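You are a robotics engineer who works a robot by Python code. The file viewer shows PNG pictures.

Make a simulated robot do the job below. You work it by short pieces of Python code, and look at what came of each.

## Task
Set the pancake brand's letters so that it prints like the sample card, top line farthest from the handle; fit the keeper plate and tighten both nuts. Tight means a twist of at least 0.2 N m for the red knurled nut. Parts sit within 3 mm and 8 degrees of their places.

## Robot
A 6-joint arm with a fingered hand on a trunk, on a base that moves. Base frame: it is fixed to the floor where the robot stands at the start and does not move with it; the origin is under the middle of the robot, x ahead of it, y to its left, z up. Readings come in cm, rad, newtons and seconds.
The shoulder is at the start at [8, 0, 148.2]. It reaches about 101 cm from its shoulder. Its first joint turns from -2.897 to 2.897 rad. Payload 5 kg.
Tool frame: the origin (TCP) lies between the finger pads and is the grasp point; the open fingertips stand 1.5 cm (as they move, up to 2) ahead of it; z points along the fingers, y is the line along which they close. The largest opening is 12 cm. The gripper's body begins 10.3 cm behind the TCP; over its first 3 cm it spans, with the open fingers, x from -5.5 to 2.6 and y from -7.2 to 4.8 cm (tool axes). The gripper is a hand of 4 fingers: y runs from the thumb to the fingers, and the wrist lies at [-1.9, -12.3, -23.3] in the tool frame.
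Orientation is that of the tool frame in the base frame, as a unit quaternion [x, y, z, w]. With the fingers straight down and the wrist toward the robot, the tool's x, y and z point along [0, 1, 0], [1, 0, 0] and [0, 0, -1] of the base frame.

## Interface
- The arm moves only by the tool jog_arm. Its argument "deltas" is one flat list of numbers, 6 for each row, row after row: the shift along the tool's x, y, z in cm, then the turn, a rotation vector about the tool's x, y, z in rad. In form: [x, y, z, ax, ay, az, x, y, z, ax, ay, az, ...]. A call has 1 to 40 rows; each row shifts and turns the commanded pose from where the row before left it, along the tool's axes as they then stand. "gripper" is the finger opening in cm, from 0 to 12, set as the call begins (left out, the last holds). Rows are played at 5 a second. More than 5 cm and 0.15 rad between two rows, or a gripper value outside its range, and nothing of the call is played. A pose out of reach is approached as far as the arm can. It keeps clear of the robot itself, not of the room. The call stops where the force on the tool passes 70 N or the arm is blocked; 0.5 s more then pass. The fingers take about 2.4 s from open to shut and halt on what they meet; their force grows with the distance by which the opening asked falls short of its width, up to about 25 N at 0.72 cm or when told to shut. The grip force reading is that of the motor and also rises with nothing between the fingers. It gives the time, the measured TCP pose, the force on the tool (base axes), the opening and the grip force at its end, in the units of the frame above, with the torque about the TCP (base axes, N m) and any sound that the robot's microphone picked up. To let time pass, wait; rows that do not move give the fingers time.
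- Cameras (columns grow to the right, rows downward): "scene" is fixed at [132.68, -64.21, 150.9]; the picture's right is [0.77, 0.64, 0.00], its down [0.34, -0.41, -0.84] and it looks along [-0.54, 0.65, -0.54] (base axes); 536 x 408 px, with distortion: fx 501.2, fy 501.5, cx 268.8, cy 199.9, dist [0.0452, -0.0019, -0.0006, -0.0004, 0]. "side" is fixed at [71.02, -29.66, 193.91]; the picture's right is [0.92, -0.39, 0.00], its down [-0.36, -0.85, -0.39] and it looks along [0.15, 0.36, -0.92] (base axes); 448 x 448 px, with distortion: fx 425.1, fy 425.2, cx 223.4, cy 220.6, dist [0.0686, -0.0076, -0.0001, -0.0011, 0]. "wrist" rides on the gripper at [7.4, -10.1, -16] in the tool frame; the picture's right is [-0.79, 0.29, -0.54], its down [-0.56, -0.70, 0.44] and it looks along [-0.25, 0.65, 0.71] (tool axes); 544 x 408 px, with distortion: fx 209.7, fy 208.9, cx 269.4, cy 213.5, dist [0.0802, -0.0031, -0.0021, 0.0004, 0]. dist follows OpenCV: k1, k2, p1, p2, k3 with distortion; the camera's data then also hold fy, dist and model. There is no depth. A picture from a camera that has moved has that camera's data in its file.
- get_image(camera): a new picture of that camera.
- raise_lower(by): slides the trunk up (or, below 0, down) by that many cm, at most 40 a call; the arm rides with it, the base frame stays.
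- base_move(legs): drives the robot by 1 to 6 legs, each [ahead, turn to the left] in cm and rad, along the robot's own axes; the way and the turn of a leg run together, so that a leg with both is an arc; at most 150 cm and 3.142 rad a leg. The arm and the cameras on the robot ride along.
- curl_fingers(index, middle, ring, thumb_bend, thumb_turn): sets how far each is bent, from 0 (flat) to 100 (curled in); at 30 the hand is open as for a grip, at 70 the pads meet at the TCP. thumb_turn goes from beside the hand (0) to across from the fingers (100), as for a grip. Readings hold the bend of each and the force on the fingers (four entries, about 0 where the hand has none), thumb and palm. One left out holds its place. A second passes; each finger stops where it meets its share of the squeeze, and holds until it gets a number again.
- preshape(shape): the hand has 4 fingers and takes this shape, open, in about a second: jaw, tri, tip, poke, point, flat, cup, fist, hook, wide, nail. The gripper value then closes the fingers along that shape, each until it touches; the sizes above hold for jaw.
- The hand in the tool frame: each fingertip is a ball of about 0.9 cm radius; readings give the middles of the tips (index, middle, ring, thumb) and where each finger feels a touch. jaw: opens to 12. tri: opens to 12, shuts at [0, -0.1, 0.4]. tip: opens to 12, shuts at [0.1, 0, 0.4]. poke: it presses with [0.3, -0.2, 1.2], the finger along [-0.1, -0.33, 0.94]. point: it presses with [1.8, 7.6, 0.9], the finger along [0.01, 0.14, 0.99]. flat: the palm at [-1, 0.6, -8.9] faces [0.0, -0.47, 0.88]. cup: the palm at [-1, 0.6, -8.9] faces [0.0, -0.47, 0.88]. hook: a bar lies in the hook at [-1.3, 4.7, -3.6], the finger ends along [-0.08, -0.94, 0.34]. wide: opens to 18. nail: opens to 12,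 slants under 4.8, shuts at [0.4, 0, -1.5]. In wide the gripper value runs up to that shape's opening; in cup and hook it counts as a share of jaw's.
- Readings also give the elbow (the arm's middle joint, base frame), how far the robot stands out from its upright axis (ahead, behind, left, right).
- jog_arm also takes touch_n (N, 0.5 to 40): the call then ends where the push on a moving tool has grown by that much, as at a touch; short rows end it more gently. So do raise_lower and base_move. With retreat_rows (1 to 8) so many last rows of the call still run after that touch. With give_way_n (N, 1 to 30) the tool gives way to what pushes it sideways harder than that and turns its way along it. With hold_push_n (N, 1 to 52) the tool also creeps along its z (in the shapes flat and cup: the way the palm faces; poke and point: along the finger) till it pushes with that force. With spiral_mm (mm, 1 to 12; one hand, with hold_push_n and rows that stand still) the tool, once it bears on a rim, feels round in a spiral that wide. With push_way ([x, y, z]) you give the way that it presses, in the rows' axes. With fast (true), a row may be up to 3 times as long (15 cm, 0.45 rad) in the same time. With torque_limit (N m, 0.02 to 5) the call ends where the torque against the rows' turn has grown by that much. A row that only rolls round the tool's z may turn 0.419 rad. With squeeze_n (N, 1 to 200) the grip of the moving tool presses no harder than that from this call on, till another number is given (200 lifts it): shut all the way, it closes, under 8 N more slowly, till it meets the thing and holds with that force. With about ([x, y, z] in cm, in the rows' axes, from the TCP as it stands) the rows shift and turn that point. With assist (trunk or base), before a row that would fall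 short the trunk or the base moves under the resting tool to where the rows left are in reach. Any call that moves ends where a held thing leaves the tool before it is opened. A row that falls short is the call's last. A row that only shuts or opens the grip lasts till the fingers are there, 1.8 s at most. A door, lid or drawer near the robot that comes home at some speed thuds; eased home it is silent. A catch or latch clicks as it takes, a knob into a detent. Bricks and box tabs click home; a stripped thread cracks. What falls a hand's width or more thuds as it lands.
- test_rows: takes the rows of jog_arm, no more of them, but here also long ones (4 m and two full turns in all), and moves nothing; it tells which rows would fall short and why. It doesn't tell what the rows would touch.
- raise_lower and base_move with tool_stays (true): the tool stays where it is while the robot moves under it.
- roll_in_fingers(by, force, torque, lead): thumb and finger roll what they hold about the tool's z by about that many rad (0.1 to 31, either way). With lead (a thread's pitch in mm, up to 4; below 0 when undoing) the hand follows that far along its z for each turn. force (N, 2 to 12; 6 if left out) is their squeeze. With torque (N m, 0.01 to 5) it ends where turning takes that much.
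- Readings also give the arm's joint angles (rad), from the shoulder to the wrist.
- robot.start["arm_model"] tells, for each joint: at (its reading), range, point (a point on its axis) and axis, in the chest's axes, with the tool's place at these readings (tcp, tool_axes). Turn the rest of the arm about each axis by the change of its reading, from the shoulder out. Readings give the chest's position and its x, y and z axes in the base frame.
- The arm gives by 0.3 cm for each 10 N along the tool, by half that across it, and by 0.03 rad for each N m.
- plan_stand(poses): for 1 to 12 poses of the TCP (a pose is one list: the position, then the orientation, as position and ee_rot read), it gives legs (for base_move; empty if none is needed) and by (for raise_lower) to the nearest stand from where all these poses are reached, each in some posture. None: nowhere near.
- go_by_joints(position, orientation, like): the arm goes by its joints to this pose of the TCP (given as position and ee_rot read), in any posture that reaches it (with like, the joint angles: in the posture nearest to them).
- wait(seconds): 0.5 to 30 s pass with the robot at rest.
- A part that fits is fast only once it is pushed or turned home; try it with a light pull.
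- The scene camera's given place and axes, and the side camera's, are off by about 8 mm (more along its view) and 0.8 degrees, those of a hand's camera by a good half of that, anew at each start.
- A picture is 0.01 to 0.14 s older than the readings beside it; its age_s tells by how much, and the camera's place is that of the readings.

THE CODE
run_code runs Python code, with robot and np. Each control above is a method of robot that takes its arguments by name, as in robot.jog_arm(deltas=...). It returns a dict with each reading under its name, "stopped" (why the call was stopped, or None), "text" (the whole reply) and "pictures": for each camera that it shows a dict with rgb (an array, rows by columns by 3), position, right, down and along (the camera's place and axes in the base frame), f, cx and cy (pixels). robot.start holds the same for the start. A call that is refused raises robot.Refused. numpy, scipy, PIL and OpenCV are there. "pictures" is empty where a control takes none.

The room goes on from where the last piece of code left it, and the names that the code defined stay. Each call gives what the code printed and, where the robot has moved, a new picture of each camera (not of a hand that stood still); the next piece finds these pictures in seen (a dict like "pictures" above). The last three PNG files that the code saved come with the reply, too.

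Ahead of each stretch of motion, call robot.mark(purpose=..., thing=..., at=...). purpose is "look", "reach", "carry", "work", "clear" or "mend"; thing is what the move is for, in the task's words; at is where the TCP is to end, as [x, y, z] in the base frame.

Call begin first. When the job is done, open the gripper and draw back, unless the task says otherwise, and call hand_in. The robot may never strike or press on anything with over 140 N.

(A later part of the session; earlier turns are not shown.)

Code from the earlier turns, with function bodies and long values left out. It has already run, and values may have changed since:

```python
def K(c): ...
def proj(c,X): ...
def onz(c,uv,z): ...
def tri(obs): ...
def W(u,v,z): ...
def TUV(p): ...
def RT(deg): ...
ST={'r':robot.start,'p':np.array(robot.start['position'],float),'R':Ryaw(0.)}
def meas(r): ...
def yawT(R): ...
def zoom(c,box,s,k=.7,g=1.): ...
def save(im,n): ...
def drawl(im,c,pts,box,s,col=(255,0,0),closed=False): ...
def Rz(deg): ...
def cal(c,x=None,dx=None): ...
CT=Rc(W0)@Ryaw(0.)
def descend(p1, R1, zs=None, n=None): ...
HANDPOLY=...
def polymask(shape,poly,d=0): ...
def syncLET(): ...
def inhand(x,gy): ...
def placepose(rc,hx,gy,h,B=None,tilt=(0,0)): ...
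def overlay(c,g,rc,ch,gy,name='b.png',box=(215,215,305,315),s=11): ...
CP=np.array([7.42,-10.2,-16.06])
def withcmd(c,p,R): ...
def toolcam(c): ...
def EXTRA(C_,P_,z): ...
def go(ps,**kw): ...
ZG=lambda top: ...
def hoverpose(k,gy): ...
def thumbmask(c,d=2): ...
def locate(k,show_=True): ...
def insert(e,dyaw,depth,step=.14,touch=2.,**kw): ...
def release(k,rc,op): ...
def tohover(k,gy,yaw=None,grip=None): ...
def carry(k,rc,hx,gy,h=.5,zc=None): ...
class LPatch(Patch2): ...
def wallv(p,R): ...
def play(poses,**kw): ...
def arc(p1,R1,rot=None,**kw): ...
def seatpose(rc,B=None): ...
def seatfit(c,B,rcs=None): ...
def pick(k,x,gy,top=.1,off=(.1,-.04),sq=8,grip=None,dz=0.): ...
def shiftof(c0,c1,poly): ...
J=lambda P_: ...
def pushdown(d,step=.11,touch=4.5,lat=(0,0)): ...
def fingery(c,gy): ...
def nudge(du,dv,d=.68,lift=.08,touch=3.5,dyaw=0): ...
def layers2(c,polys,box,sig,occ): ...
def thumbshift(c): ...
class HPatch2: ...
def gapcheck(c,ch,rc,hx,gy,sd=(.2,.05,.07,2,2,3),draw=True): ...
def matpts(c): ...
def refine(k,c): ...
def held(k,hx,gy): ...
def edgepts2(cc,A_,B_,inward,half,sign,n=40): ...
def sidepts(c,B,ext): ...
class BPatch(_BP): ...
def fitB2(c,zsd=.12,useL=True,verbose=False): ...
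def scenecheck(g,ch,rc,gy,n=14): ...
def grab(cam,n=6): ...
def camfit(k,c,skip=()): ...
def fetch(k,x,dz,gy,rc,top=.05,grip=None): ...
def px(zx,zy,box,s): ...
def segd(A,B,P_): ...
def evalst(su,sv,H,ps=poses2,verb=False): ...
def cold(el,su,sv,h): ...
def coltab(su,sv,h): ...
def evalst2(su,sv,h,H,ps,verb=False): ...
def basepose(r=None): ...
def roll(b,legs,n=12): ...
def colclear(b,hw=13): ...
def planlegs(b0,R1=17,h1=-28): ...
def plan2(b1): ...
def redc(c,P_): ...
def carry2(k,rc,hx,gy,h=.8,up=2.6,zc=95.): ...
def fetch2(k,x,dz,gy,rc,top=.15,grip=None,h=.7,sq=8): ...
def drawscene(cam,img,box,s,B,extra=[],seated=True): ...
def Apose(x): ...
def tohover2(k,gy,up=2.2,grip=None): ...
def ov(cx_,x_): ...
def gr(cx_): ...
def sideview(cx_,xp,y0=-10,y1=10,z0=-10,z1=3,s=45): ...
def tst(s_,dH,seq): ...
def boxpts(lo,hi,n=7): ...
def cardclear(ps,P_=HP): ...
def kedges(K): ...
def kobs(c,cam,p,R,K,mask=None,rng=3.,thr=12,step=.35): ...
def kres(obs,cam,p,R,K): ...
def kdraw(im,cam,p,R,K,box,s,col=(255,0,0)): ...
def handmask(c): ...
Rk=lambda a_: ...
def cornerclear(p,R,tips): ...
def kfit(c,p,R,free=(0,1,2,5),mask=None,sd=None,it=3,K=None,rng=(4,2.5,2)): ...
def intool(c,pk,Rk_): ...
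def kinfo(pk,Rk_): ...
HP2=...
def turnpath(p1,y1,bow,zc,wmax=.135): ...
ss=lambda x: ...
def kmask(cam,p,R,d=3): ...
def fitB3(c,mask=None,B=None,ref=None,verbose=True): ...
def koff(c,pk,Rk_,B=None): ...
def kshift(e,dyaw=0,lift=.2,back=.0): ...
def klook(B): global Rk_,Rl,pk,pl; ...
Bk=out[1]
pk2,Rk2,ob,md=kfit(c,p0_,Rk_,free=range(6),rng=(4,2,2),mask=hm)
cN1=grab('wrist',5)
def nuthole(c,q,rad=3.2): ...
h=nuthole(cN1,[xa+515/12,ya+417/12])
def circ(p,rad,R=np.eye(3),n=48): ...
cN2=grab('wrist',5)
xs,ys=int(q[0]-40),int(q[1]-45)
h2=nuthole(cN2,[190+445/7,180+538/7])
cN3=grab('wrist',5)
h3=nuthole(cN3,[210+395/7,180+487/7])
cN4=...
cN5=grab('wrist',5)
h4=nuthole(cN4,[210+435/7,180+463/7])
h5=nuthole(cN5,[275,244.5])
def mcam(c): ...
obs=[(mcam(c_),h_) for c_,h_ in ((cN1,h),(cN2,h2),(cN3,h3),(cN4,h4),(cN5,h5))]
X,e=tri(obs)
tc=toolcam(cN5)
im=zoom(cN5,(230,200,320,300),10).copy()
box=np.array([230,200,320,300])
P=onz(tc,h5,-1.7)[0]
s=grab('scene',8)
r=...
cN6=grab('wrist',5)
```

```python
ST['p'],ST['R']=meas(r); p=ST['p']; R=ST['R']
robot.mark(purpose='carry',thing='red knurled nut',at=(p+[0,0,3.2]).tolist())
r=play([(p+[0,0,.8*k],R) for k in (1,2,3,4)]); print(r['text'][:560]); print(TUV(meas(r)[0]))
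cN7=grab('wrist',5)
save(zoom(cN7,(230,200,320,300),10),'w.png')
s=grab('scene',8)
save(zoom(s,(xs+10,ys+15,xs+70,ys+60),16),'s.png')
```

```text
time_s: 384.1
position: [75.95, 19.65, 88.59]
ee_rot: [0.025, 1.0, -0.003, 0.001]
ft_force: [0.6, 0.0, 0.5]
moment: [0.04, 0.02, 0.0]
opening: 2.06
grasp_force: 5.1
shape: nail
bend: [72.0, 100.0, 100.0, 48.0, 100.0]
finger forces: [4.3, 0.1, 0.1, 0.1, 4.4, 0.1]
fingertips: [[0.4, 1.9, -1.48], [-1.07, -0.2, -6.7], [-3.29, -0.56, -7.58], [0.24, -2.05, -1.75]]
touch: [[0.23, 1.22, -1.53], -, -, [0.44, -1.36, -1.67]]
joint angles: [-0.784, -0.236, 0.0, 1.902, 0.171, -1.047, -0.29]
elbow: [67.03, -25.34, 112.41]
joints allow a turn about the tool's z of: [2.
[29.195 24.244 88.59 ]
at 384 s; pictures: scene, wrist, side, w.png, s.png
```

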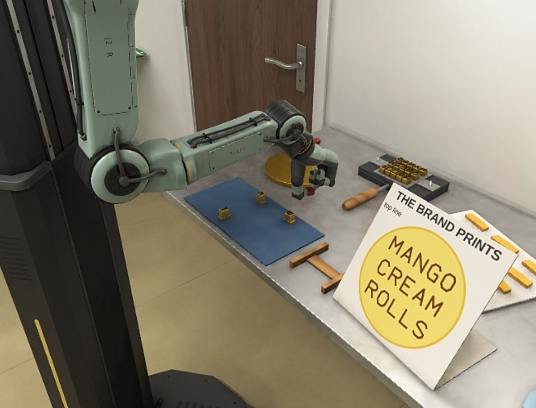

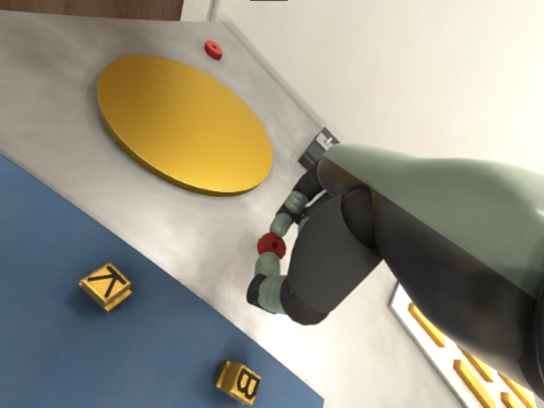

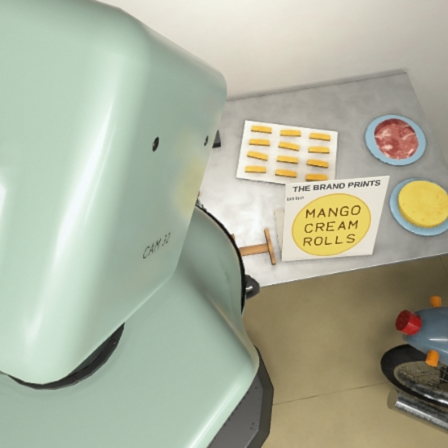

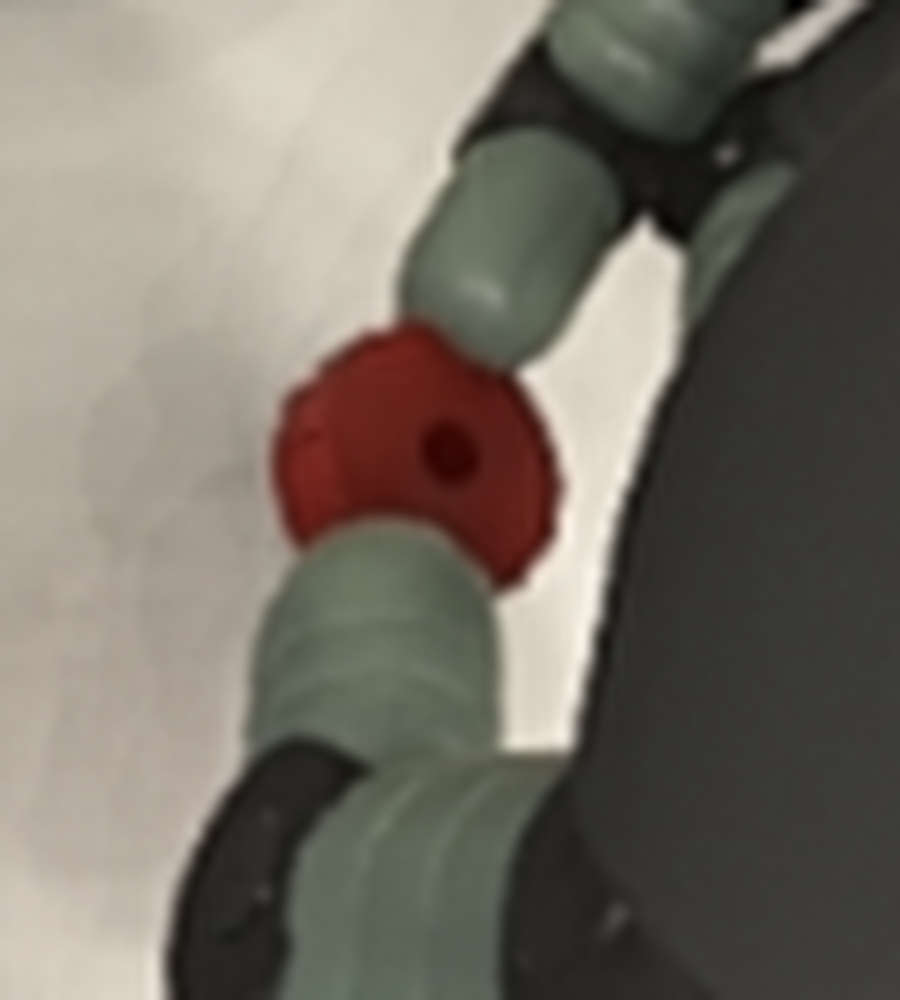

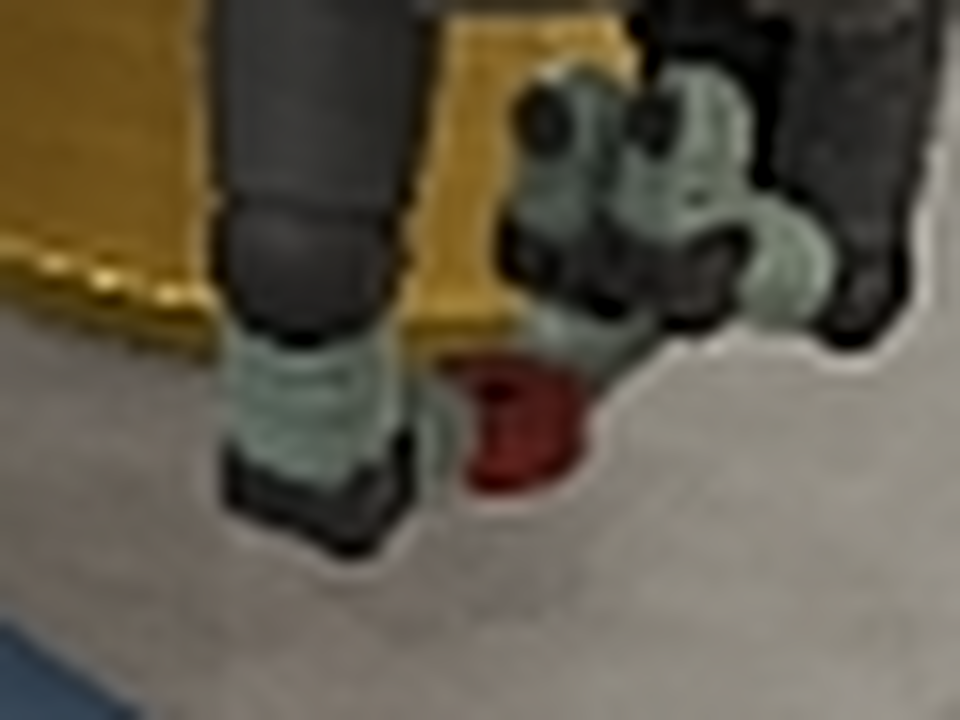

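```python
R1=RT(100); NL=np.array([0.35,-0.1,0])
p1=W(44.65,49.37,91.9)-R1@NL
ps=arc(p1,R1,up=1.5,down=1.2,zc=93.8,vmax=4.0)
print(len(ps),[np.round(TUV(p),1).tolist() for p,R in ps]); print(cardclear(ps,HP2))
robot.mark(purpose='carry',thing='red knurled nut',at=p1.tolist())
r=go(ps); print(r['text'][:560]); print(TUV(meas(r)[0]))
cS1=grab('wrist',5)
save(zoom(cS1,(190,190,330,320),7),'w.png')
s=grab('scene',8); q=proj(cal(s),W(44.65,49.37,91))[0]; xs,ys=int(q[0]-35),int(q[1]-28)
save(zoom(s,(xs,ys,xs+60,ys+45),16),'s.png')
```

```text
13 [[29.2, 24.3, 89.3], [29.4, 24.6, 91.1], [30.6, 26.6, 92.7], [32.6, 29.6, 93.6], [34.5, 32.8, 93.8], [36.5, 36.0, 93.8], [38.5, 39.1, 93.8], [40.5, 42.3, 93.8], [42.4, 45.3, 93.8], [43.8, 47.7, 93.8], [44.8, 49.3, 93.4], [45.0, 49.5, 92.3], [45.0, 49.5, 91.9]]
[18.1 18.2 17.  15.  12.7 10.8  9.9 10.4 12.  13.8 15.  14.8 14.7]
time_s: 386.9
position: [96.65, 40.69, 91.68]
ee_rot: [0.023, 1.0, -0.003, 0.0]
ft_force: [-0.7, -0.3, -0.6]
moment: [0.04, -0.02, -0.01]
opening: 2.03
grasp_force: 5.3
shape: nail
bend: [72.0, 100.0, 100.0, 48.0, 100.0]
finger forces: [4.1, 0.0, 0.0, 0.1, 4.3, 0.1]
fingertips: [[0.4, 1.9, -1.48], [-1.07, -0.2, -6.7], [-3.29, -0.56, -7.58], [0.24, -2.05, -1.75]]
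touch: [[0.18, 1.19, -1.38], -, -, [0.42, -1.27, -1.47]]
joint angles: [-0.539, 0.489, 0.0, 1.084, 0.34, -1.019, -0.593]
elbow: [80.53, -0.64, 118.85]
joints allow a turn about the tool's z of: [
[44.85  49.265 91.68 ]
at 387 s; pictures: scene, wrist, side, w.png, s.png
```

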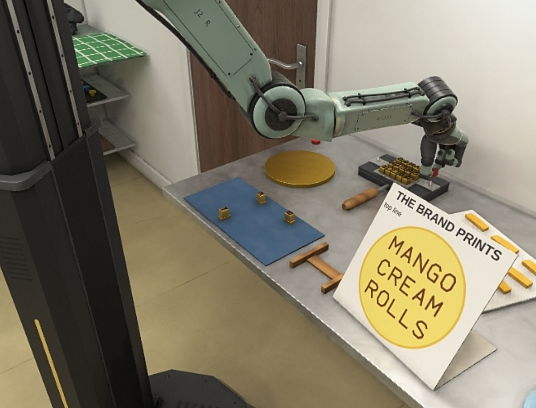

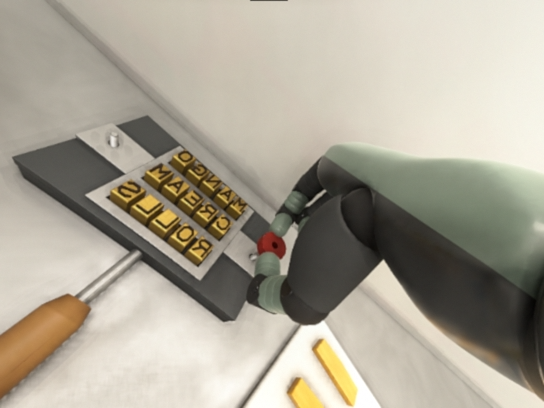

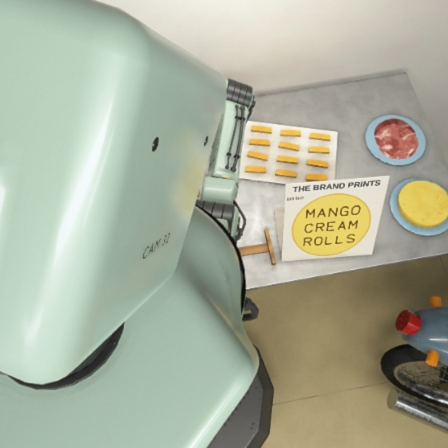

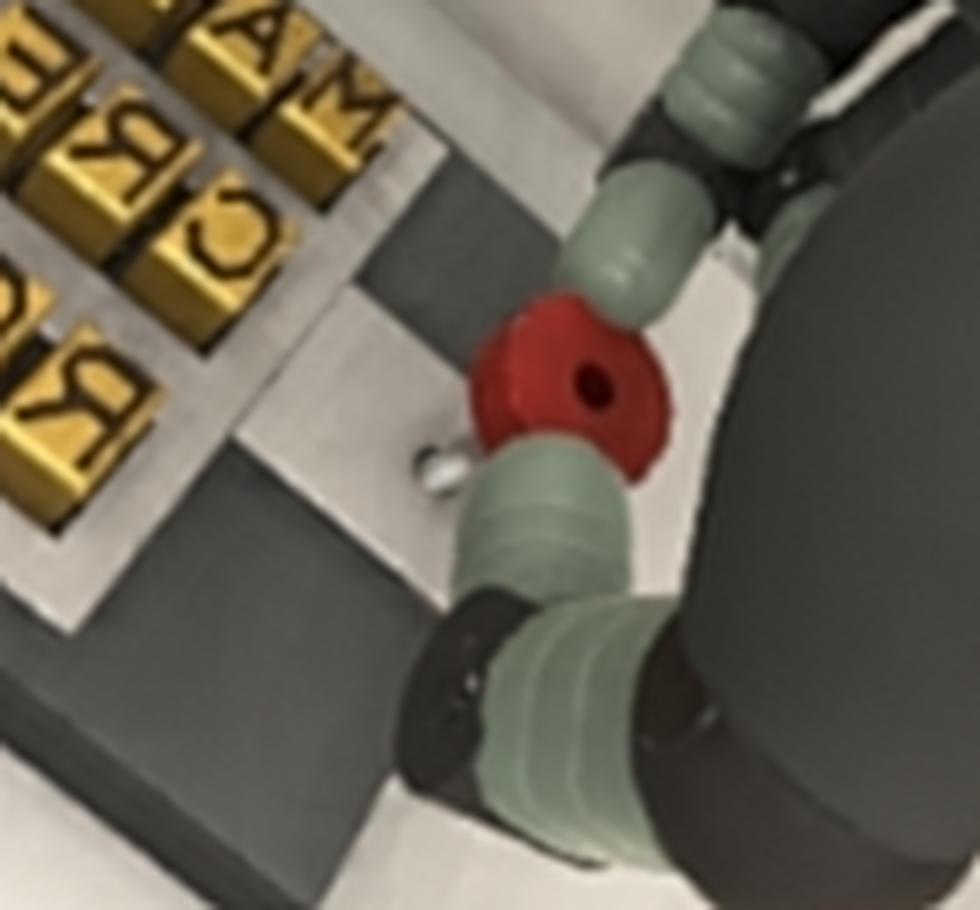

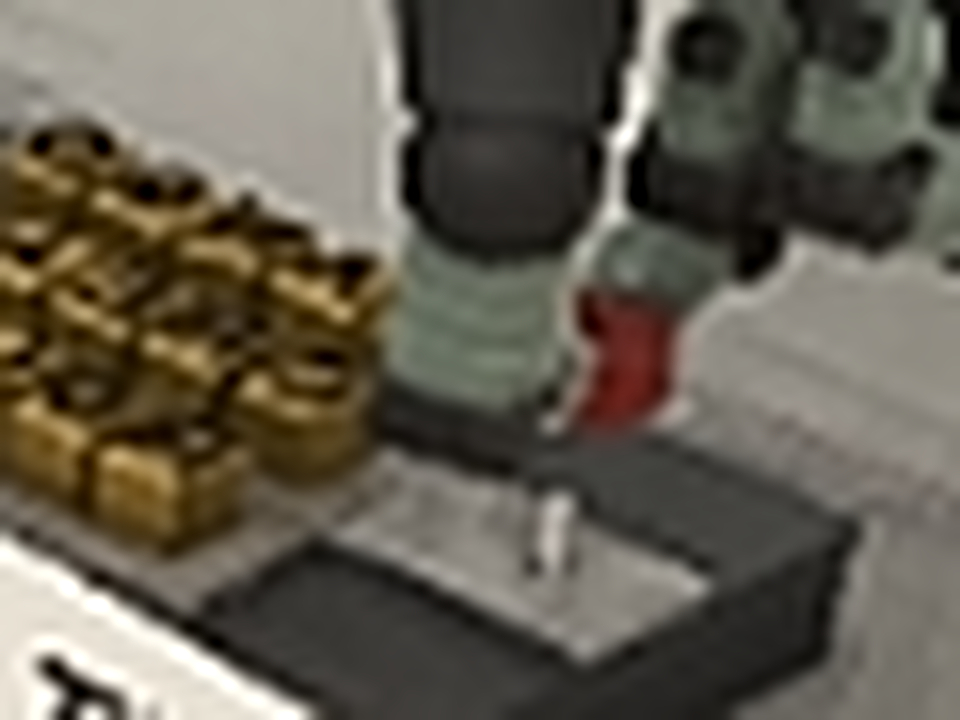

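```python
def nailmask(c):
    im=c['avg']; m=polymask((408,544),HANDPOLY,2)
    m=m|polymask((408,544),np.array([[252,232],[272,228],[272,205],[300,175],[320,260],[300,320],[255,316],[243,298],[246,280],[252,272]]),1)
    return m
def studlook(c,side,B0=None):
    hm=nailmask(c); p,R=c['cmd']
    B0=dict(B0 or BS)
    o=fitB3(c,hm,B0); B=o[0] if isinstance(o,tuple) else o
    pk,Rk3,ob,md=kfit(c,W(B['u'],B['v'],B['z']+.42),Rk2,free=(0,1,2,5),rng=(4,2,2),mask=hm); print(kinfo(pk,Rk3),len(ob),md)
    Rb=Rz(90+B['a']); S=W(B['u'],B['v'],B['z'])+Rb@[side*8.2,0,0]
    return B,S,pk,Rk3
BS=dict(Bk); BS.update(u=36.55,v=49.45,z=89.0)
B,S,pk3,Rk3=studlook(cS1,1); print(B,TUV(S))
cc=cal(cS1); box=np.array([230,220,300,280]); im=zoom(cS1,box,14).copy()
for z,rad,col in ((.42,.4,(255,0,0)),(.42,.3,(0,255,0)),(1.73,.3,(0,255,0))): drawl(im,cc,circ(S+[0,0,z],rad),box,14,col,True)
hS=nuthole(cS1,[275,245]); print(hS,h5)
tc=toolcam(cS1); P=onz(tc,hS,-1.8)[0]; print(P, ST['R'].T@(S+[0,0,1.73]-ST['p']))
drawl(im,tc,circ(P,1.28),box,14,(0,255,255),True); drawl(im,tc,circ(P+[0,0,.92],1.28),box,14,(0,0,255),True)
save(im,'w.png')
```

```text
{'u': 36.484, 'v': 49.451, 'z': 88.958, 'a': 0.464} {'L': (27, 0.002, 0.016), 'R': (6, 0.006, 0.009), 'N': (35, -0.0, 0.007), 'F': (13, -0.004, 0.023)}
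(array([36.45, 49.48, 89.34]), np.float64(180.72), 'normal lean u,v', array([ 0.36, -0.13])) 240 0.01970075973804919
{'u': np.float64(36.48414022174179), 'v': np.float64(49.450983677453046), 'z': np.float64(88.95782849350998), 'a': np.float64(0.46442818937061914), 'pu': 1.8, 'pv': 3.2, 'w': 1.515, 'l': 2.53, 'd': 0.8, 'W': 19.45, 'L': 11.2} [44.684 49.517 88.958]
[274.578 245.003] [274.202 244.491]
[ 0.307 -0.17  -1.8  ] [0.291 0.039 1.212]
at 387 s; pictures: w.png
```

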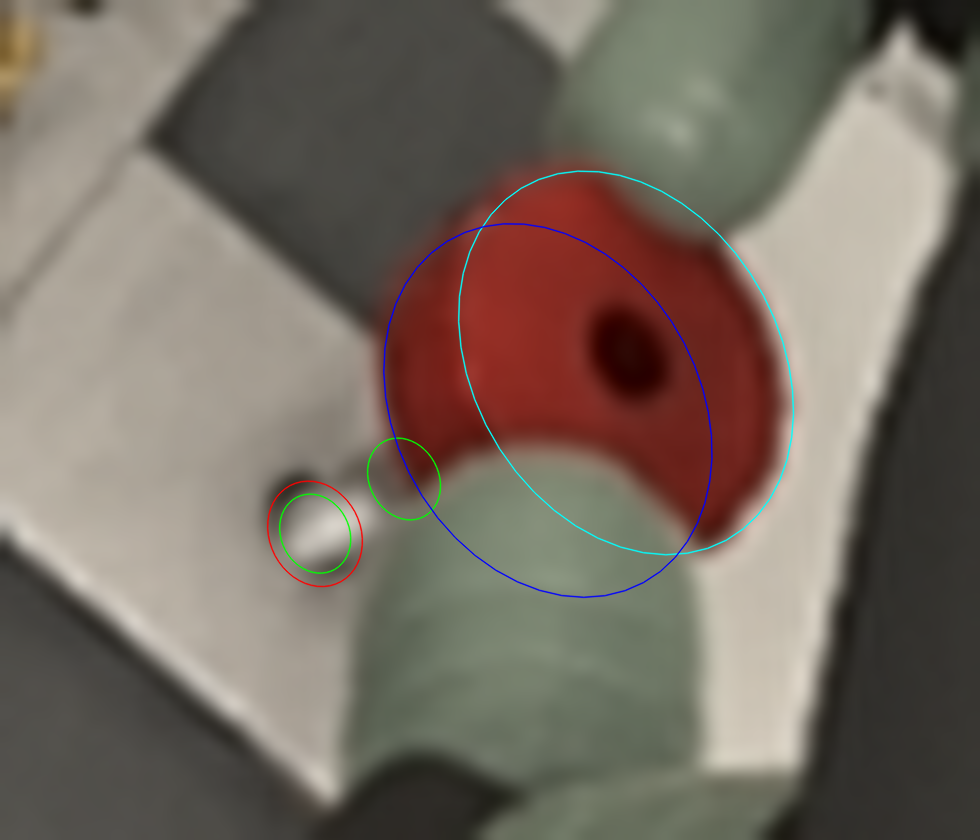

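```python
NLv=np.array([0.27,-0.08,-0.75])
p1=S+[0,0,1.73+.3]-ST['R']@NLv
robot.mark(purpose='carry',thing='red knurled nut',at=p1.tolist())
r=play(descend(p1,ST['R'],n=4)); print(r['text'][:500]); print(TUV(meas(r)[0]),TUV(ST['p']))
cS2=grab('wrist',5)
B,S,pk3,Rk3=studlook(cS2,1,B)
hS=nuthole(cS2,[275,245]); tc=toolcam(cS2); print(hS,onz(tc,hS,-1.68)[0], ST['R'].T@(S+[0,0,1.73]-ST['p']))
save(zoom(cS2,box,14),'w.png')
s=grab('scene',8)
save(zoom(s,(xs,ys,xs+60,ys+45),16),'s.png')
```

```text
time_s: 388.0
position: [96.79, 41.05, 90.08]
ee_rot: [0.023, 1.0, -0.002, 0.0]
ft_force: [-0.1, 0.8, -0.3]
moment: [-0.01, 0.03, 0.01]
opening: 2.03
grasp_force: 4.9
shape: nail
bend: [72.0, 100.0, 100.0, 48.0, 100.0]
finger forces: [4.4, 0.1, 0.0, 0.0, 4.5, 0.0]
fingertips: [[0.4, 1.9, -1.48], [-1.07, -0.2, -6.7], [-3.29, -0.56, -7.58], [0.24, -2.05, -1.75]]
touch: [[0.23, 1.24, -1.44], -, -, [0.26, -1.3, -1.51]]
joint angles: [-0.541, 0.501, 0.0, 1.016, 0.351, -0.965, -0.614]
elbow: [80.57, -
[44.909 49.647 90.08 ] [44.936 49.643 90.238]
{'u': 36.507, 'v': 49.403, 'z': 88.965, 'a': 0.421} {'L': (26, 0.003, 0.032), 'R': (3, 0.002, 0.002), 'N': (35, -0.0, 0.006), 'F': (13, -0.003, 0.026)}
(array([36.47, 49.44, 89.35]), np.float64(180.71), 'normal lean u,v', array([ 0.36, -0.13])) 240 0.022071036697326907
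[274.784 245.102] [ 0.228 -0.079 -1.68 ] [ 0.257 -0.137 -0.458]
at 388 s; pictures: scene, wrist, side, w.png, s.png
```

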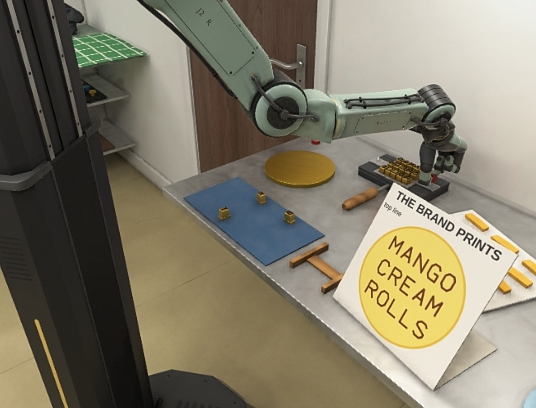

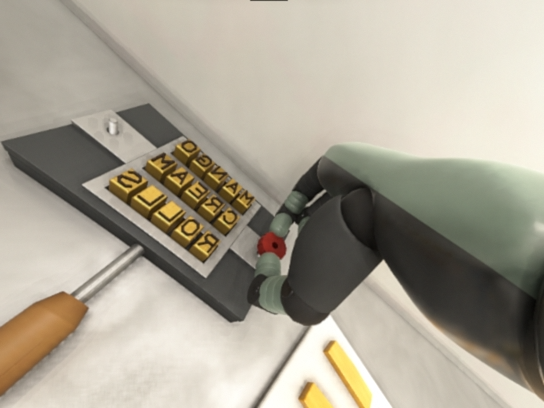

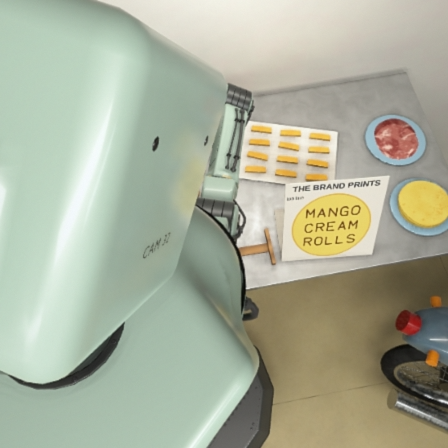

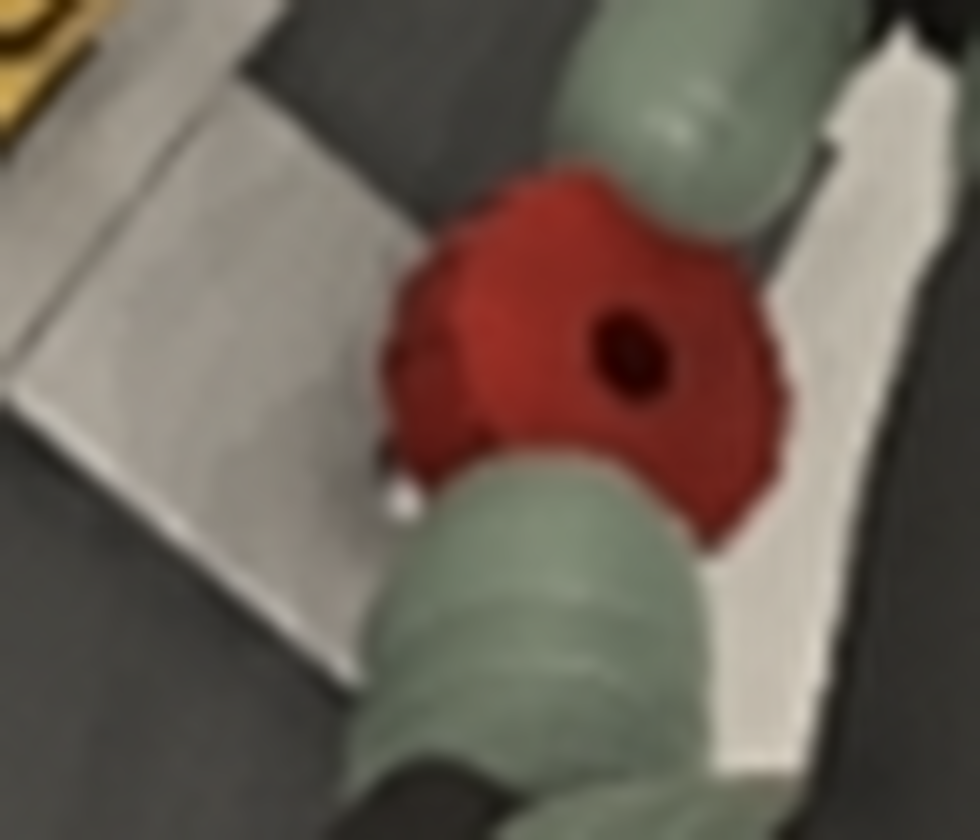

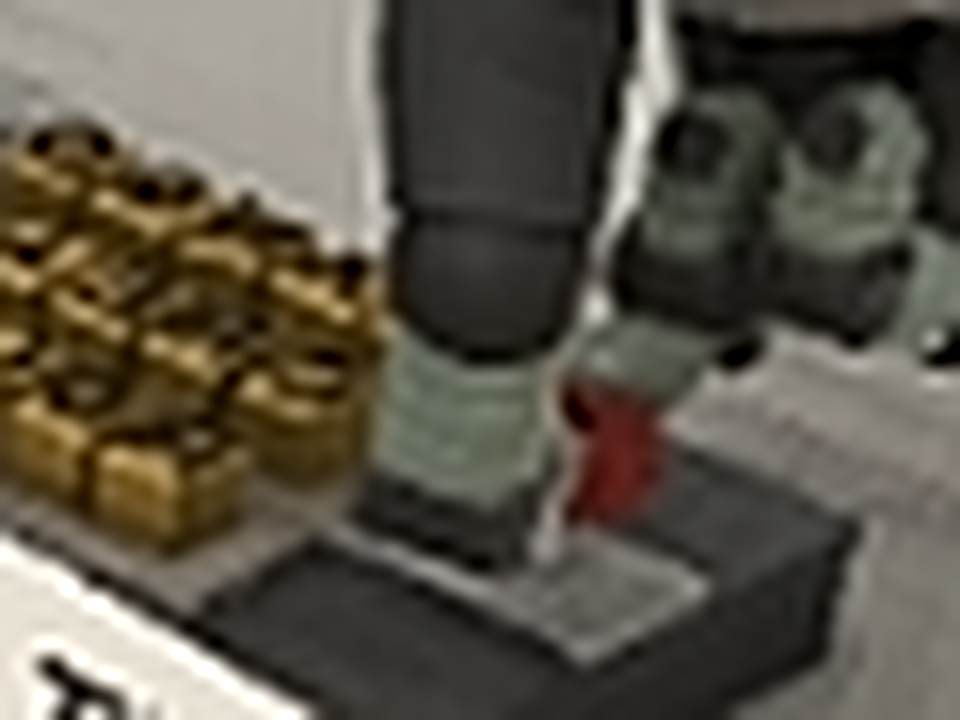

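```python
robot.mark(purpose='carry',thing='red knurled nut',at=(ST['p']-[0,0,.6]).tolist())
r=robot.jog_arm(deltas=[0.01,-0.03,0.1,0,0,0]+[0]*6*6,hold_push_n=3); ST['r']=r; print(r['text'][:560]); ST['p'],ST['R']=meas(r); print(TUV(ST['p']))
cS3=grab('wrist',5)
B,S,pk3,Rk3=studlook(cS3,1,B)
hS=nuthole(cS3,[275,245]); tc=toolcam(cS3); print(hS,onz(tc,hS,-1.68)[0], ST['R'].T@(S+[0,0,1.73]-ST['p']))
save(zoom(cS3,box,14),'w.png')
s=grab('scene',8)
save(zoom(s,(xs,ys,xs+60,ys+45),16),'s.png')
```

```text
time_s: 389.7
position: [96.78, 40.94, 89.17]
ee_rot: [0.023, 1.0, -0.002, 0.0]
ft_force: [-0.3, -0.9, -0.4]
mean force: [0.25, -0.1, -0.41]
moment: [0.02, 0.02, 0.01]
opening: 2.03
grasp_force: 4.6
shape: nail
bend: [72.0, 100.0, 100.0, 48.0, 100.0]
finger forces: [4.3, 0.0, 0.0, 0.1, 4.6, 0.0]
fingertips: [[0.4, 1.9, -1.48], [-1.07, -0.2, -6.7], [-3.29, -0.56, -7.58], [0.24, -2.05, -1.75]]
touch: [[0.19, 1.17, -1.39], -, -, [0.44, -1.25, -1.42]]
joint angles: [-0.541, 0.506, 0.0, 0.977, 0.36, -0.934, -0.628]
elbow: [80.82, -0.15, 119.03]
joints allow a
[44.923 49.537 89.17 ]
{'u': 36.467, 'v': 49.325, 'z': 88.875, 'a': 0.341} {'L': (24, 0.002, 0.044), 'N': (34, -0.001, 0.006), 'F': (11, -0.0, 0.022)}
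(array([36.44, 49.36, 89.25]), np.float64(180.61), 'normal lean u,v', array([ 0.36, -0.13])) 243 0.023309869826107388
[274.806 244.992] [ 0.23  -0.068 -1.68 ] [ 0.28  -0.123 -1.434]
at 390 s; pictures: scene, wrist, side, w.png, s.png
```

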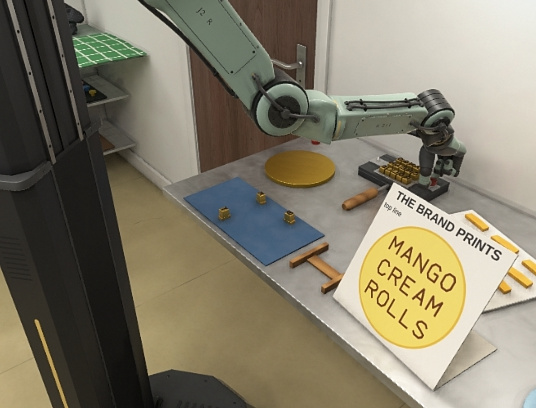

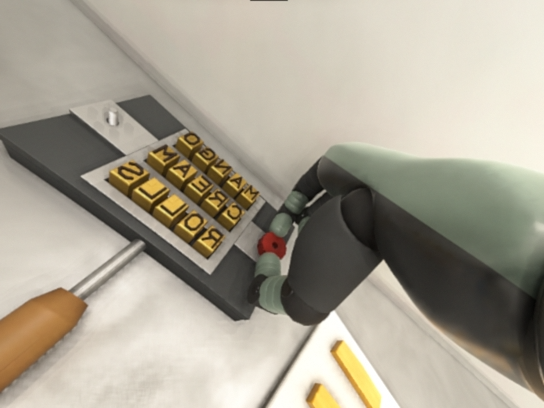

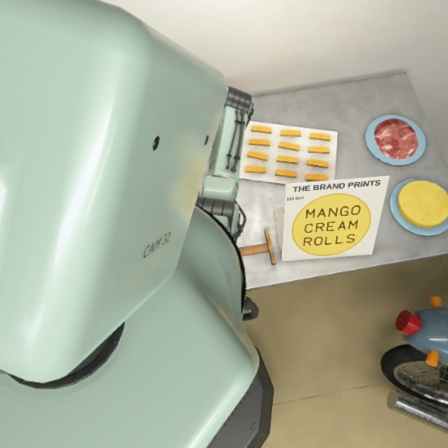

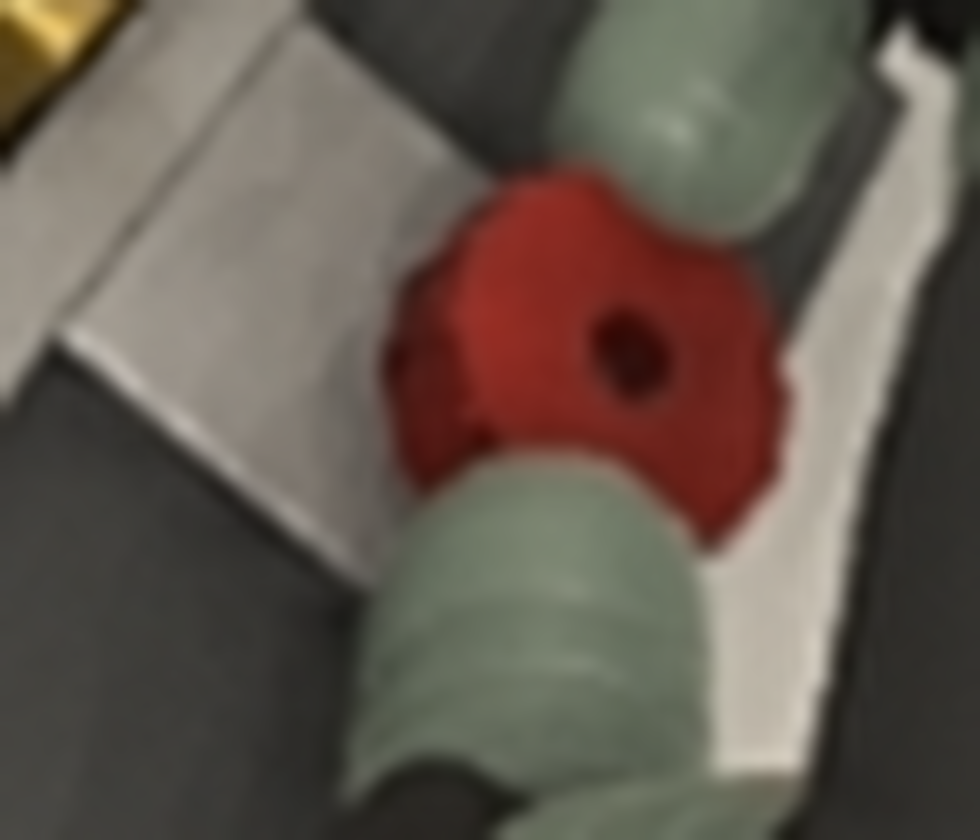

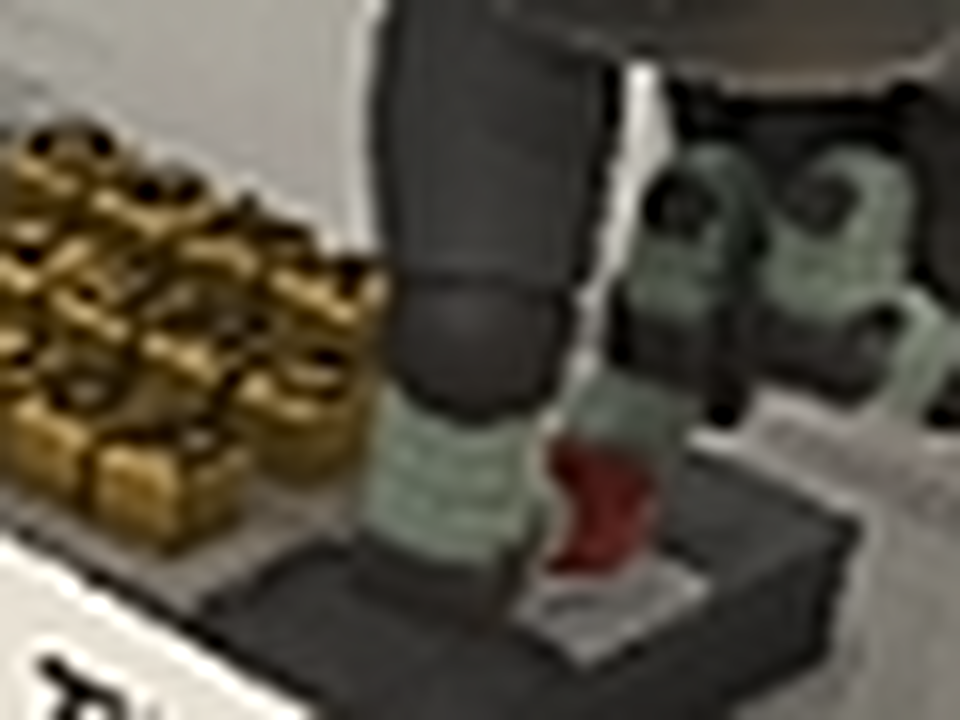

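```python
r=robot.jog_arm(deltas=[0]*6*4,hold_push_n=3); ST['r']=r; print(r['text'][:560]); ST['p'],ST['R']=meas(r); print(TUV(ST['p']))
cS4=grab('wrist',5)
B,S,pk3,Rk3=studlook(cS4,1,B)
hS=nuthole(cS4,[275,245]); tc=toolcam(cS4); print(hS,onz(tc,hS,-1.68)[0], ST['R'].T@(S+[0,0,1.73]-ST['p']))
save(zoom(cS4,box,14),'w.png')
s=grab('scene',8)
save(zoom(s,(xs,ys,xs+60,ys+45),16),'s.png')
```

```text
time_s: 390.8
position: [96.78, 40.94, 88.91]
ee_rot: [0.023, 1.0, -0.002, 0.0]
ft_force: [2.4, 1.7, 2.9]
mean force: [0.31, 1.18, 0.78]
moment: [-0.01, 0.02, -0.02]
opening: 2.03
grasp_force: 5.5
shape: nail
bend: [73.0, 100.0, 100.0, 48.0, 100.0]
finger forces: [7.0, 0.0, 0.0, 0.1, 5.8, 0.1]
fingertips: [[0.4, 1.9, -1.48], [-1.07, -0.2, -6.7], [-3.29, -0.56, -7.58], [0.24, -2.05, -1.75]]
touch: [[0.13, 1.19, -1.14], -, -, [0.44, -1.43, -1.67]]
joint angles: [-0.541, 0.508, 0.0, 0.965, 0.363, -0.922, -0.634]
elbow: [80.71, -0.0, 119.16]
joints allow a t
[44.923 49.537 88.91 ]
{'u': 36.452, 'v': 49.297, 'z': 88.861, 'a': 0.368} {'L': (25, 0.003, 0.041), 'N': (34, 0.0, 0.006), 'F': (11, -0.004, 0.021)}
(array([36.43, 49.33, 89.26]), np.float64(180.69), 'normal lean u,v', array([ 0.36, -0.13])) 238 0.022729312046644523
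[275.531 244.696] [ 0.171  0.004 -1.68 ] [ 0.299 -0.145 -1.681]
at 391 s; pictures: scene, wrist, side, w.png, s.png
```

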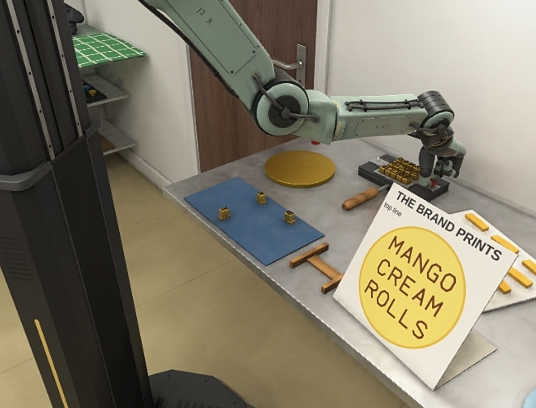

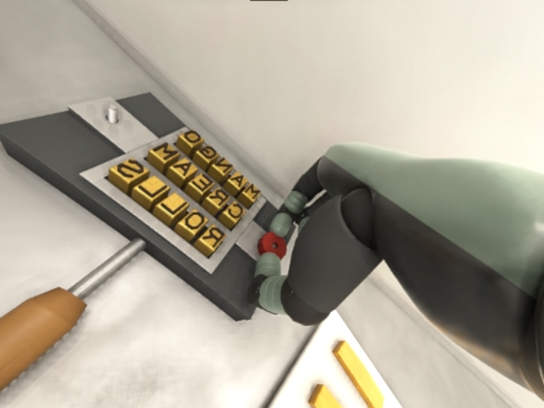

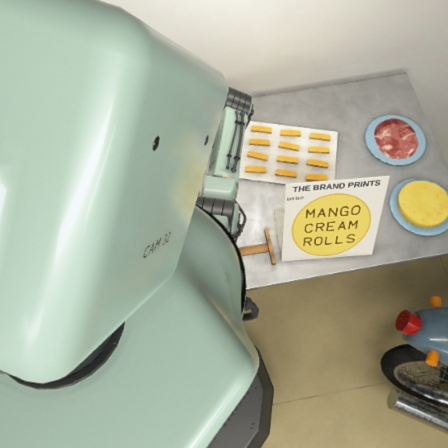

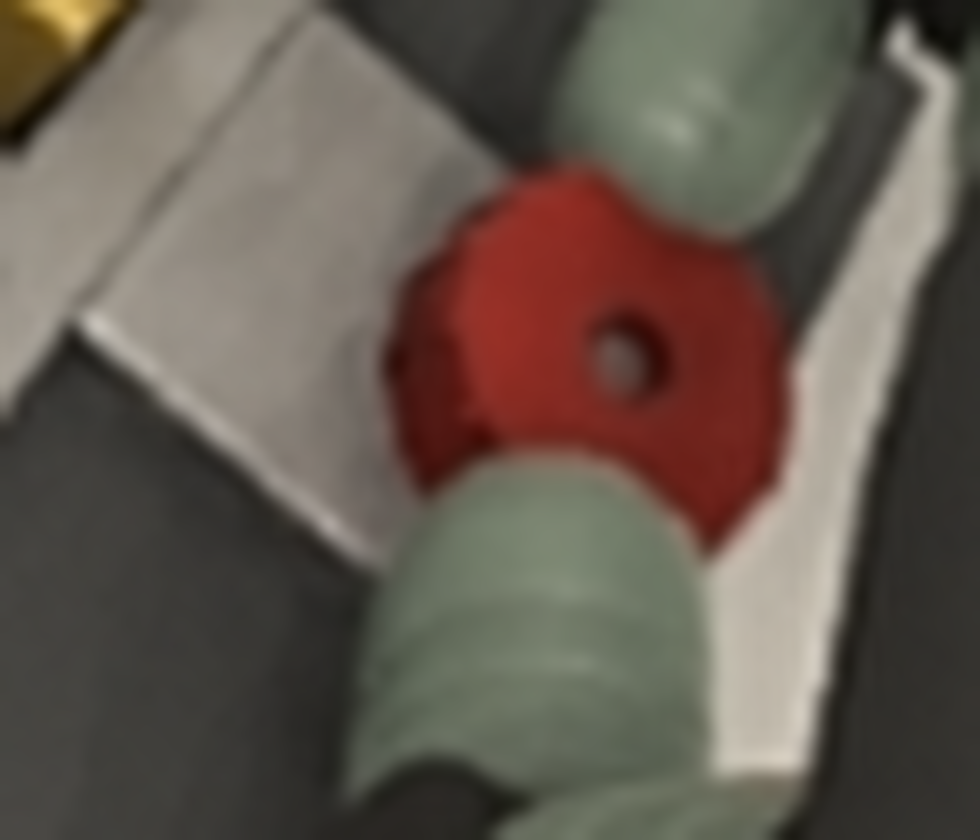

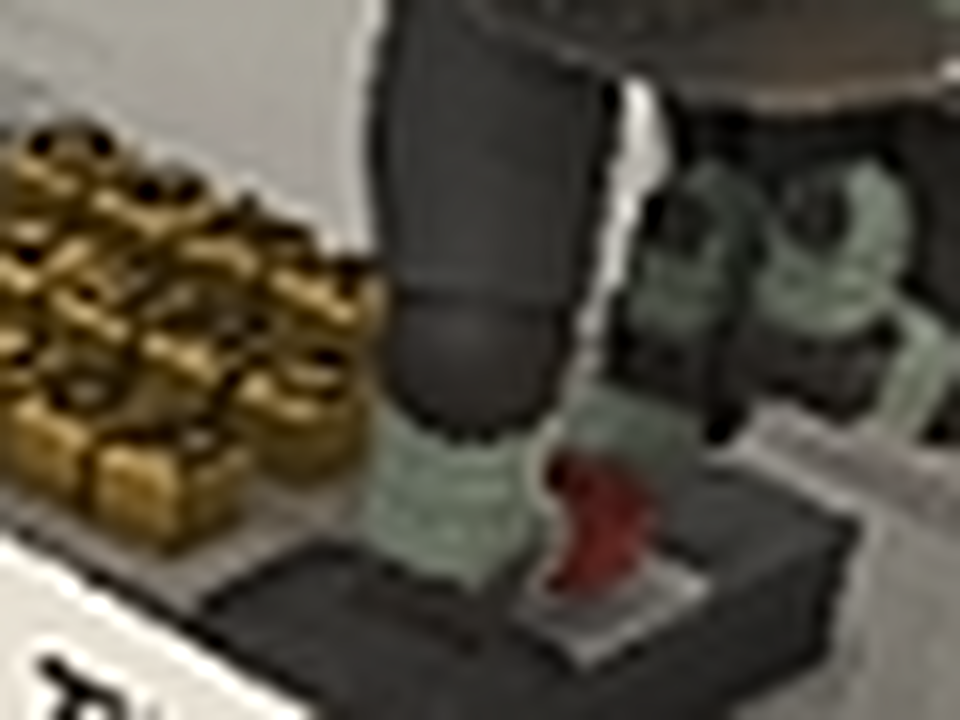

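```python
robot.mark(purpose='work',thing='red knurled nut',at=(ST['p']-[0,0,.15]).tolist())
r=robot.roll_in_fingers(by=6.3,force=6,torque=0.1,lead=1.5); ST['r']=r; print(r['text']); ST['p'],ST['R']=meas(r); print(TUV(ST['p']),yawT(ST['R']))
cS5=grab('wrist',5)
B,S,pk3,Rk3=studlook(cS5,1,B)
print(ST['R'].T@(S+[0,0,1.73]-ST['p']))
save(zoom(cS5,box,14),'w.png')
s=grab('scene',8)
save(zoom(s,(xs,ys,xs+60,ys+45),16),'s.png')
```

```text
time_s: 415.1
position: [96.73, 40.96, 88.59]
ee_rot: [0.02, 1.0, -0.002, 0.001]
ft_force: [-0.1, 0.3, -1.5]
moment: [0.0, -0.04, -0.01]
opening: 2.68
grasp_force: 0.0
shape: nail
bend: [72.0, 95.0, 96.0, 48.0, 100.0]
finger forces: [0.0, 0.0, 0.0, 0.0, 0.0, 0.0]
fingertips: [[1.14, 2.16, -1.49], [-1.09, -0.36, -5.98], [-3.26, -0.76, -6.78], [-0.35, -2.33, -1.73]]
joint angles: [-0.539, 0.51, 0.0, 0.951, 0.372, -0.916, -0.651]
elbow: [81.05, 0.0, 119.42]
trunk travel left (down, up): [-81.0, 3.0]
robot x, y, heading: [61.72, -23.64, 0.488]
stands out: [68.0, 29.6, 48.2, 33.8]
chest position: [61.88, -23.53, 153.0]
chest axes: [[0.8832, 0.469, 0.0], [-0.469, 0.8832, -0.0001], [0.0, 0.0002, 1.0]]
stops so far: 1, the hardest at 92 N
fingers rolled: 6.283
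strokes: 12
[44.87  49.546 88.59 ] 100.20823854470301
{'u': 36.394, 'v': 49.396, 'z': 88.865, 'a': 0.255} {'L': (24, -0.0, 0.047), 'N': (33, -0.001, 0.006), 'F': (11, -0.004, 0.044)}
(array([36.36, 49.43, 89.24]), np.float64(180.52), 'normal lean u,v', array([ 0.36, -0.13])) 226 0.023261030524620807
[ 0.287 -0.071 -2.005]
at 415 s; pictures: scene, wrist, side, w.png, s.png
```

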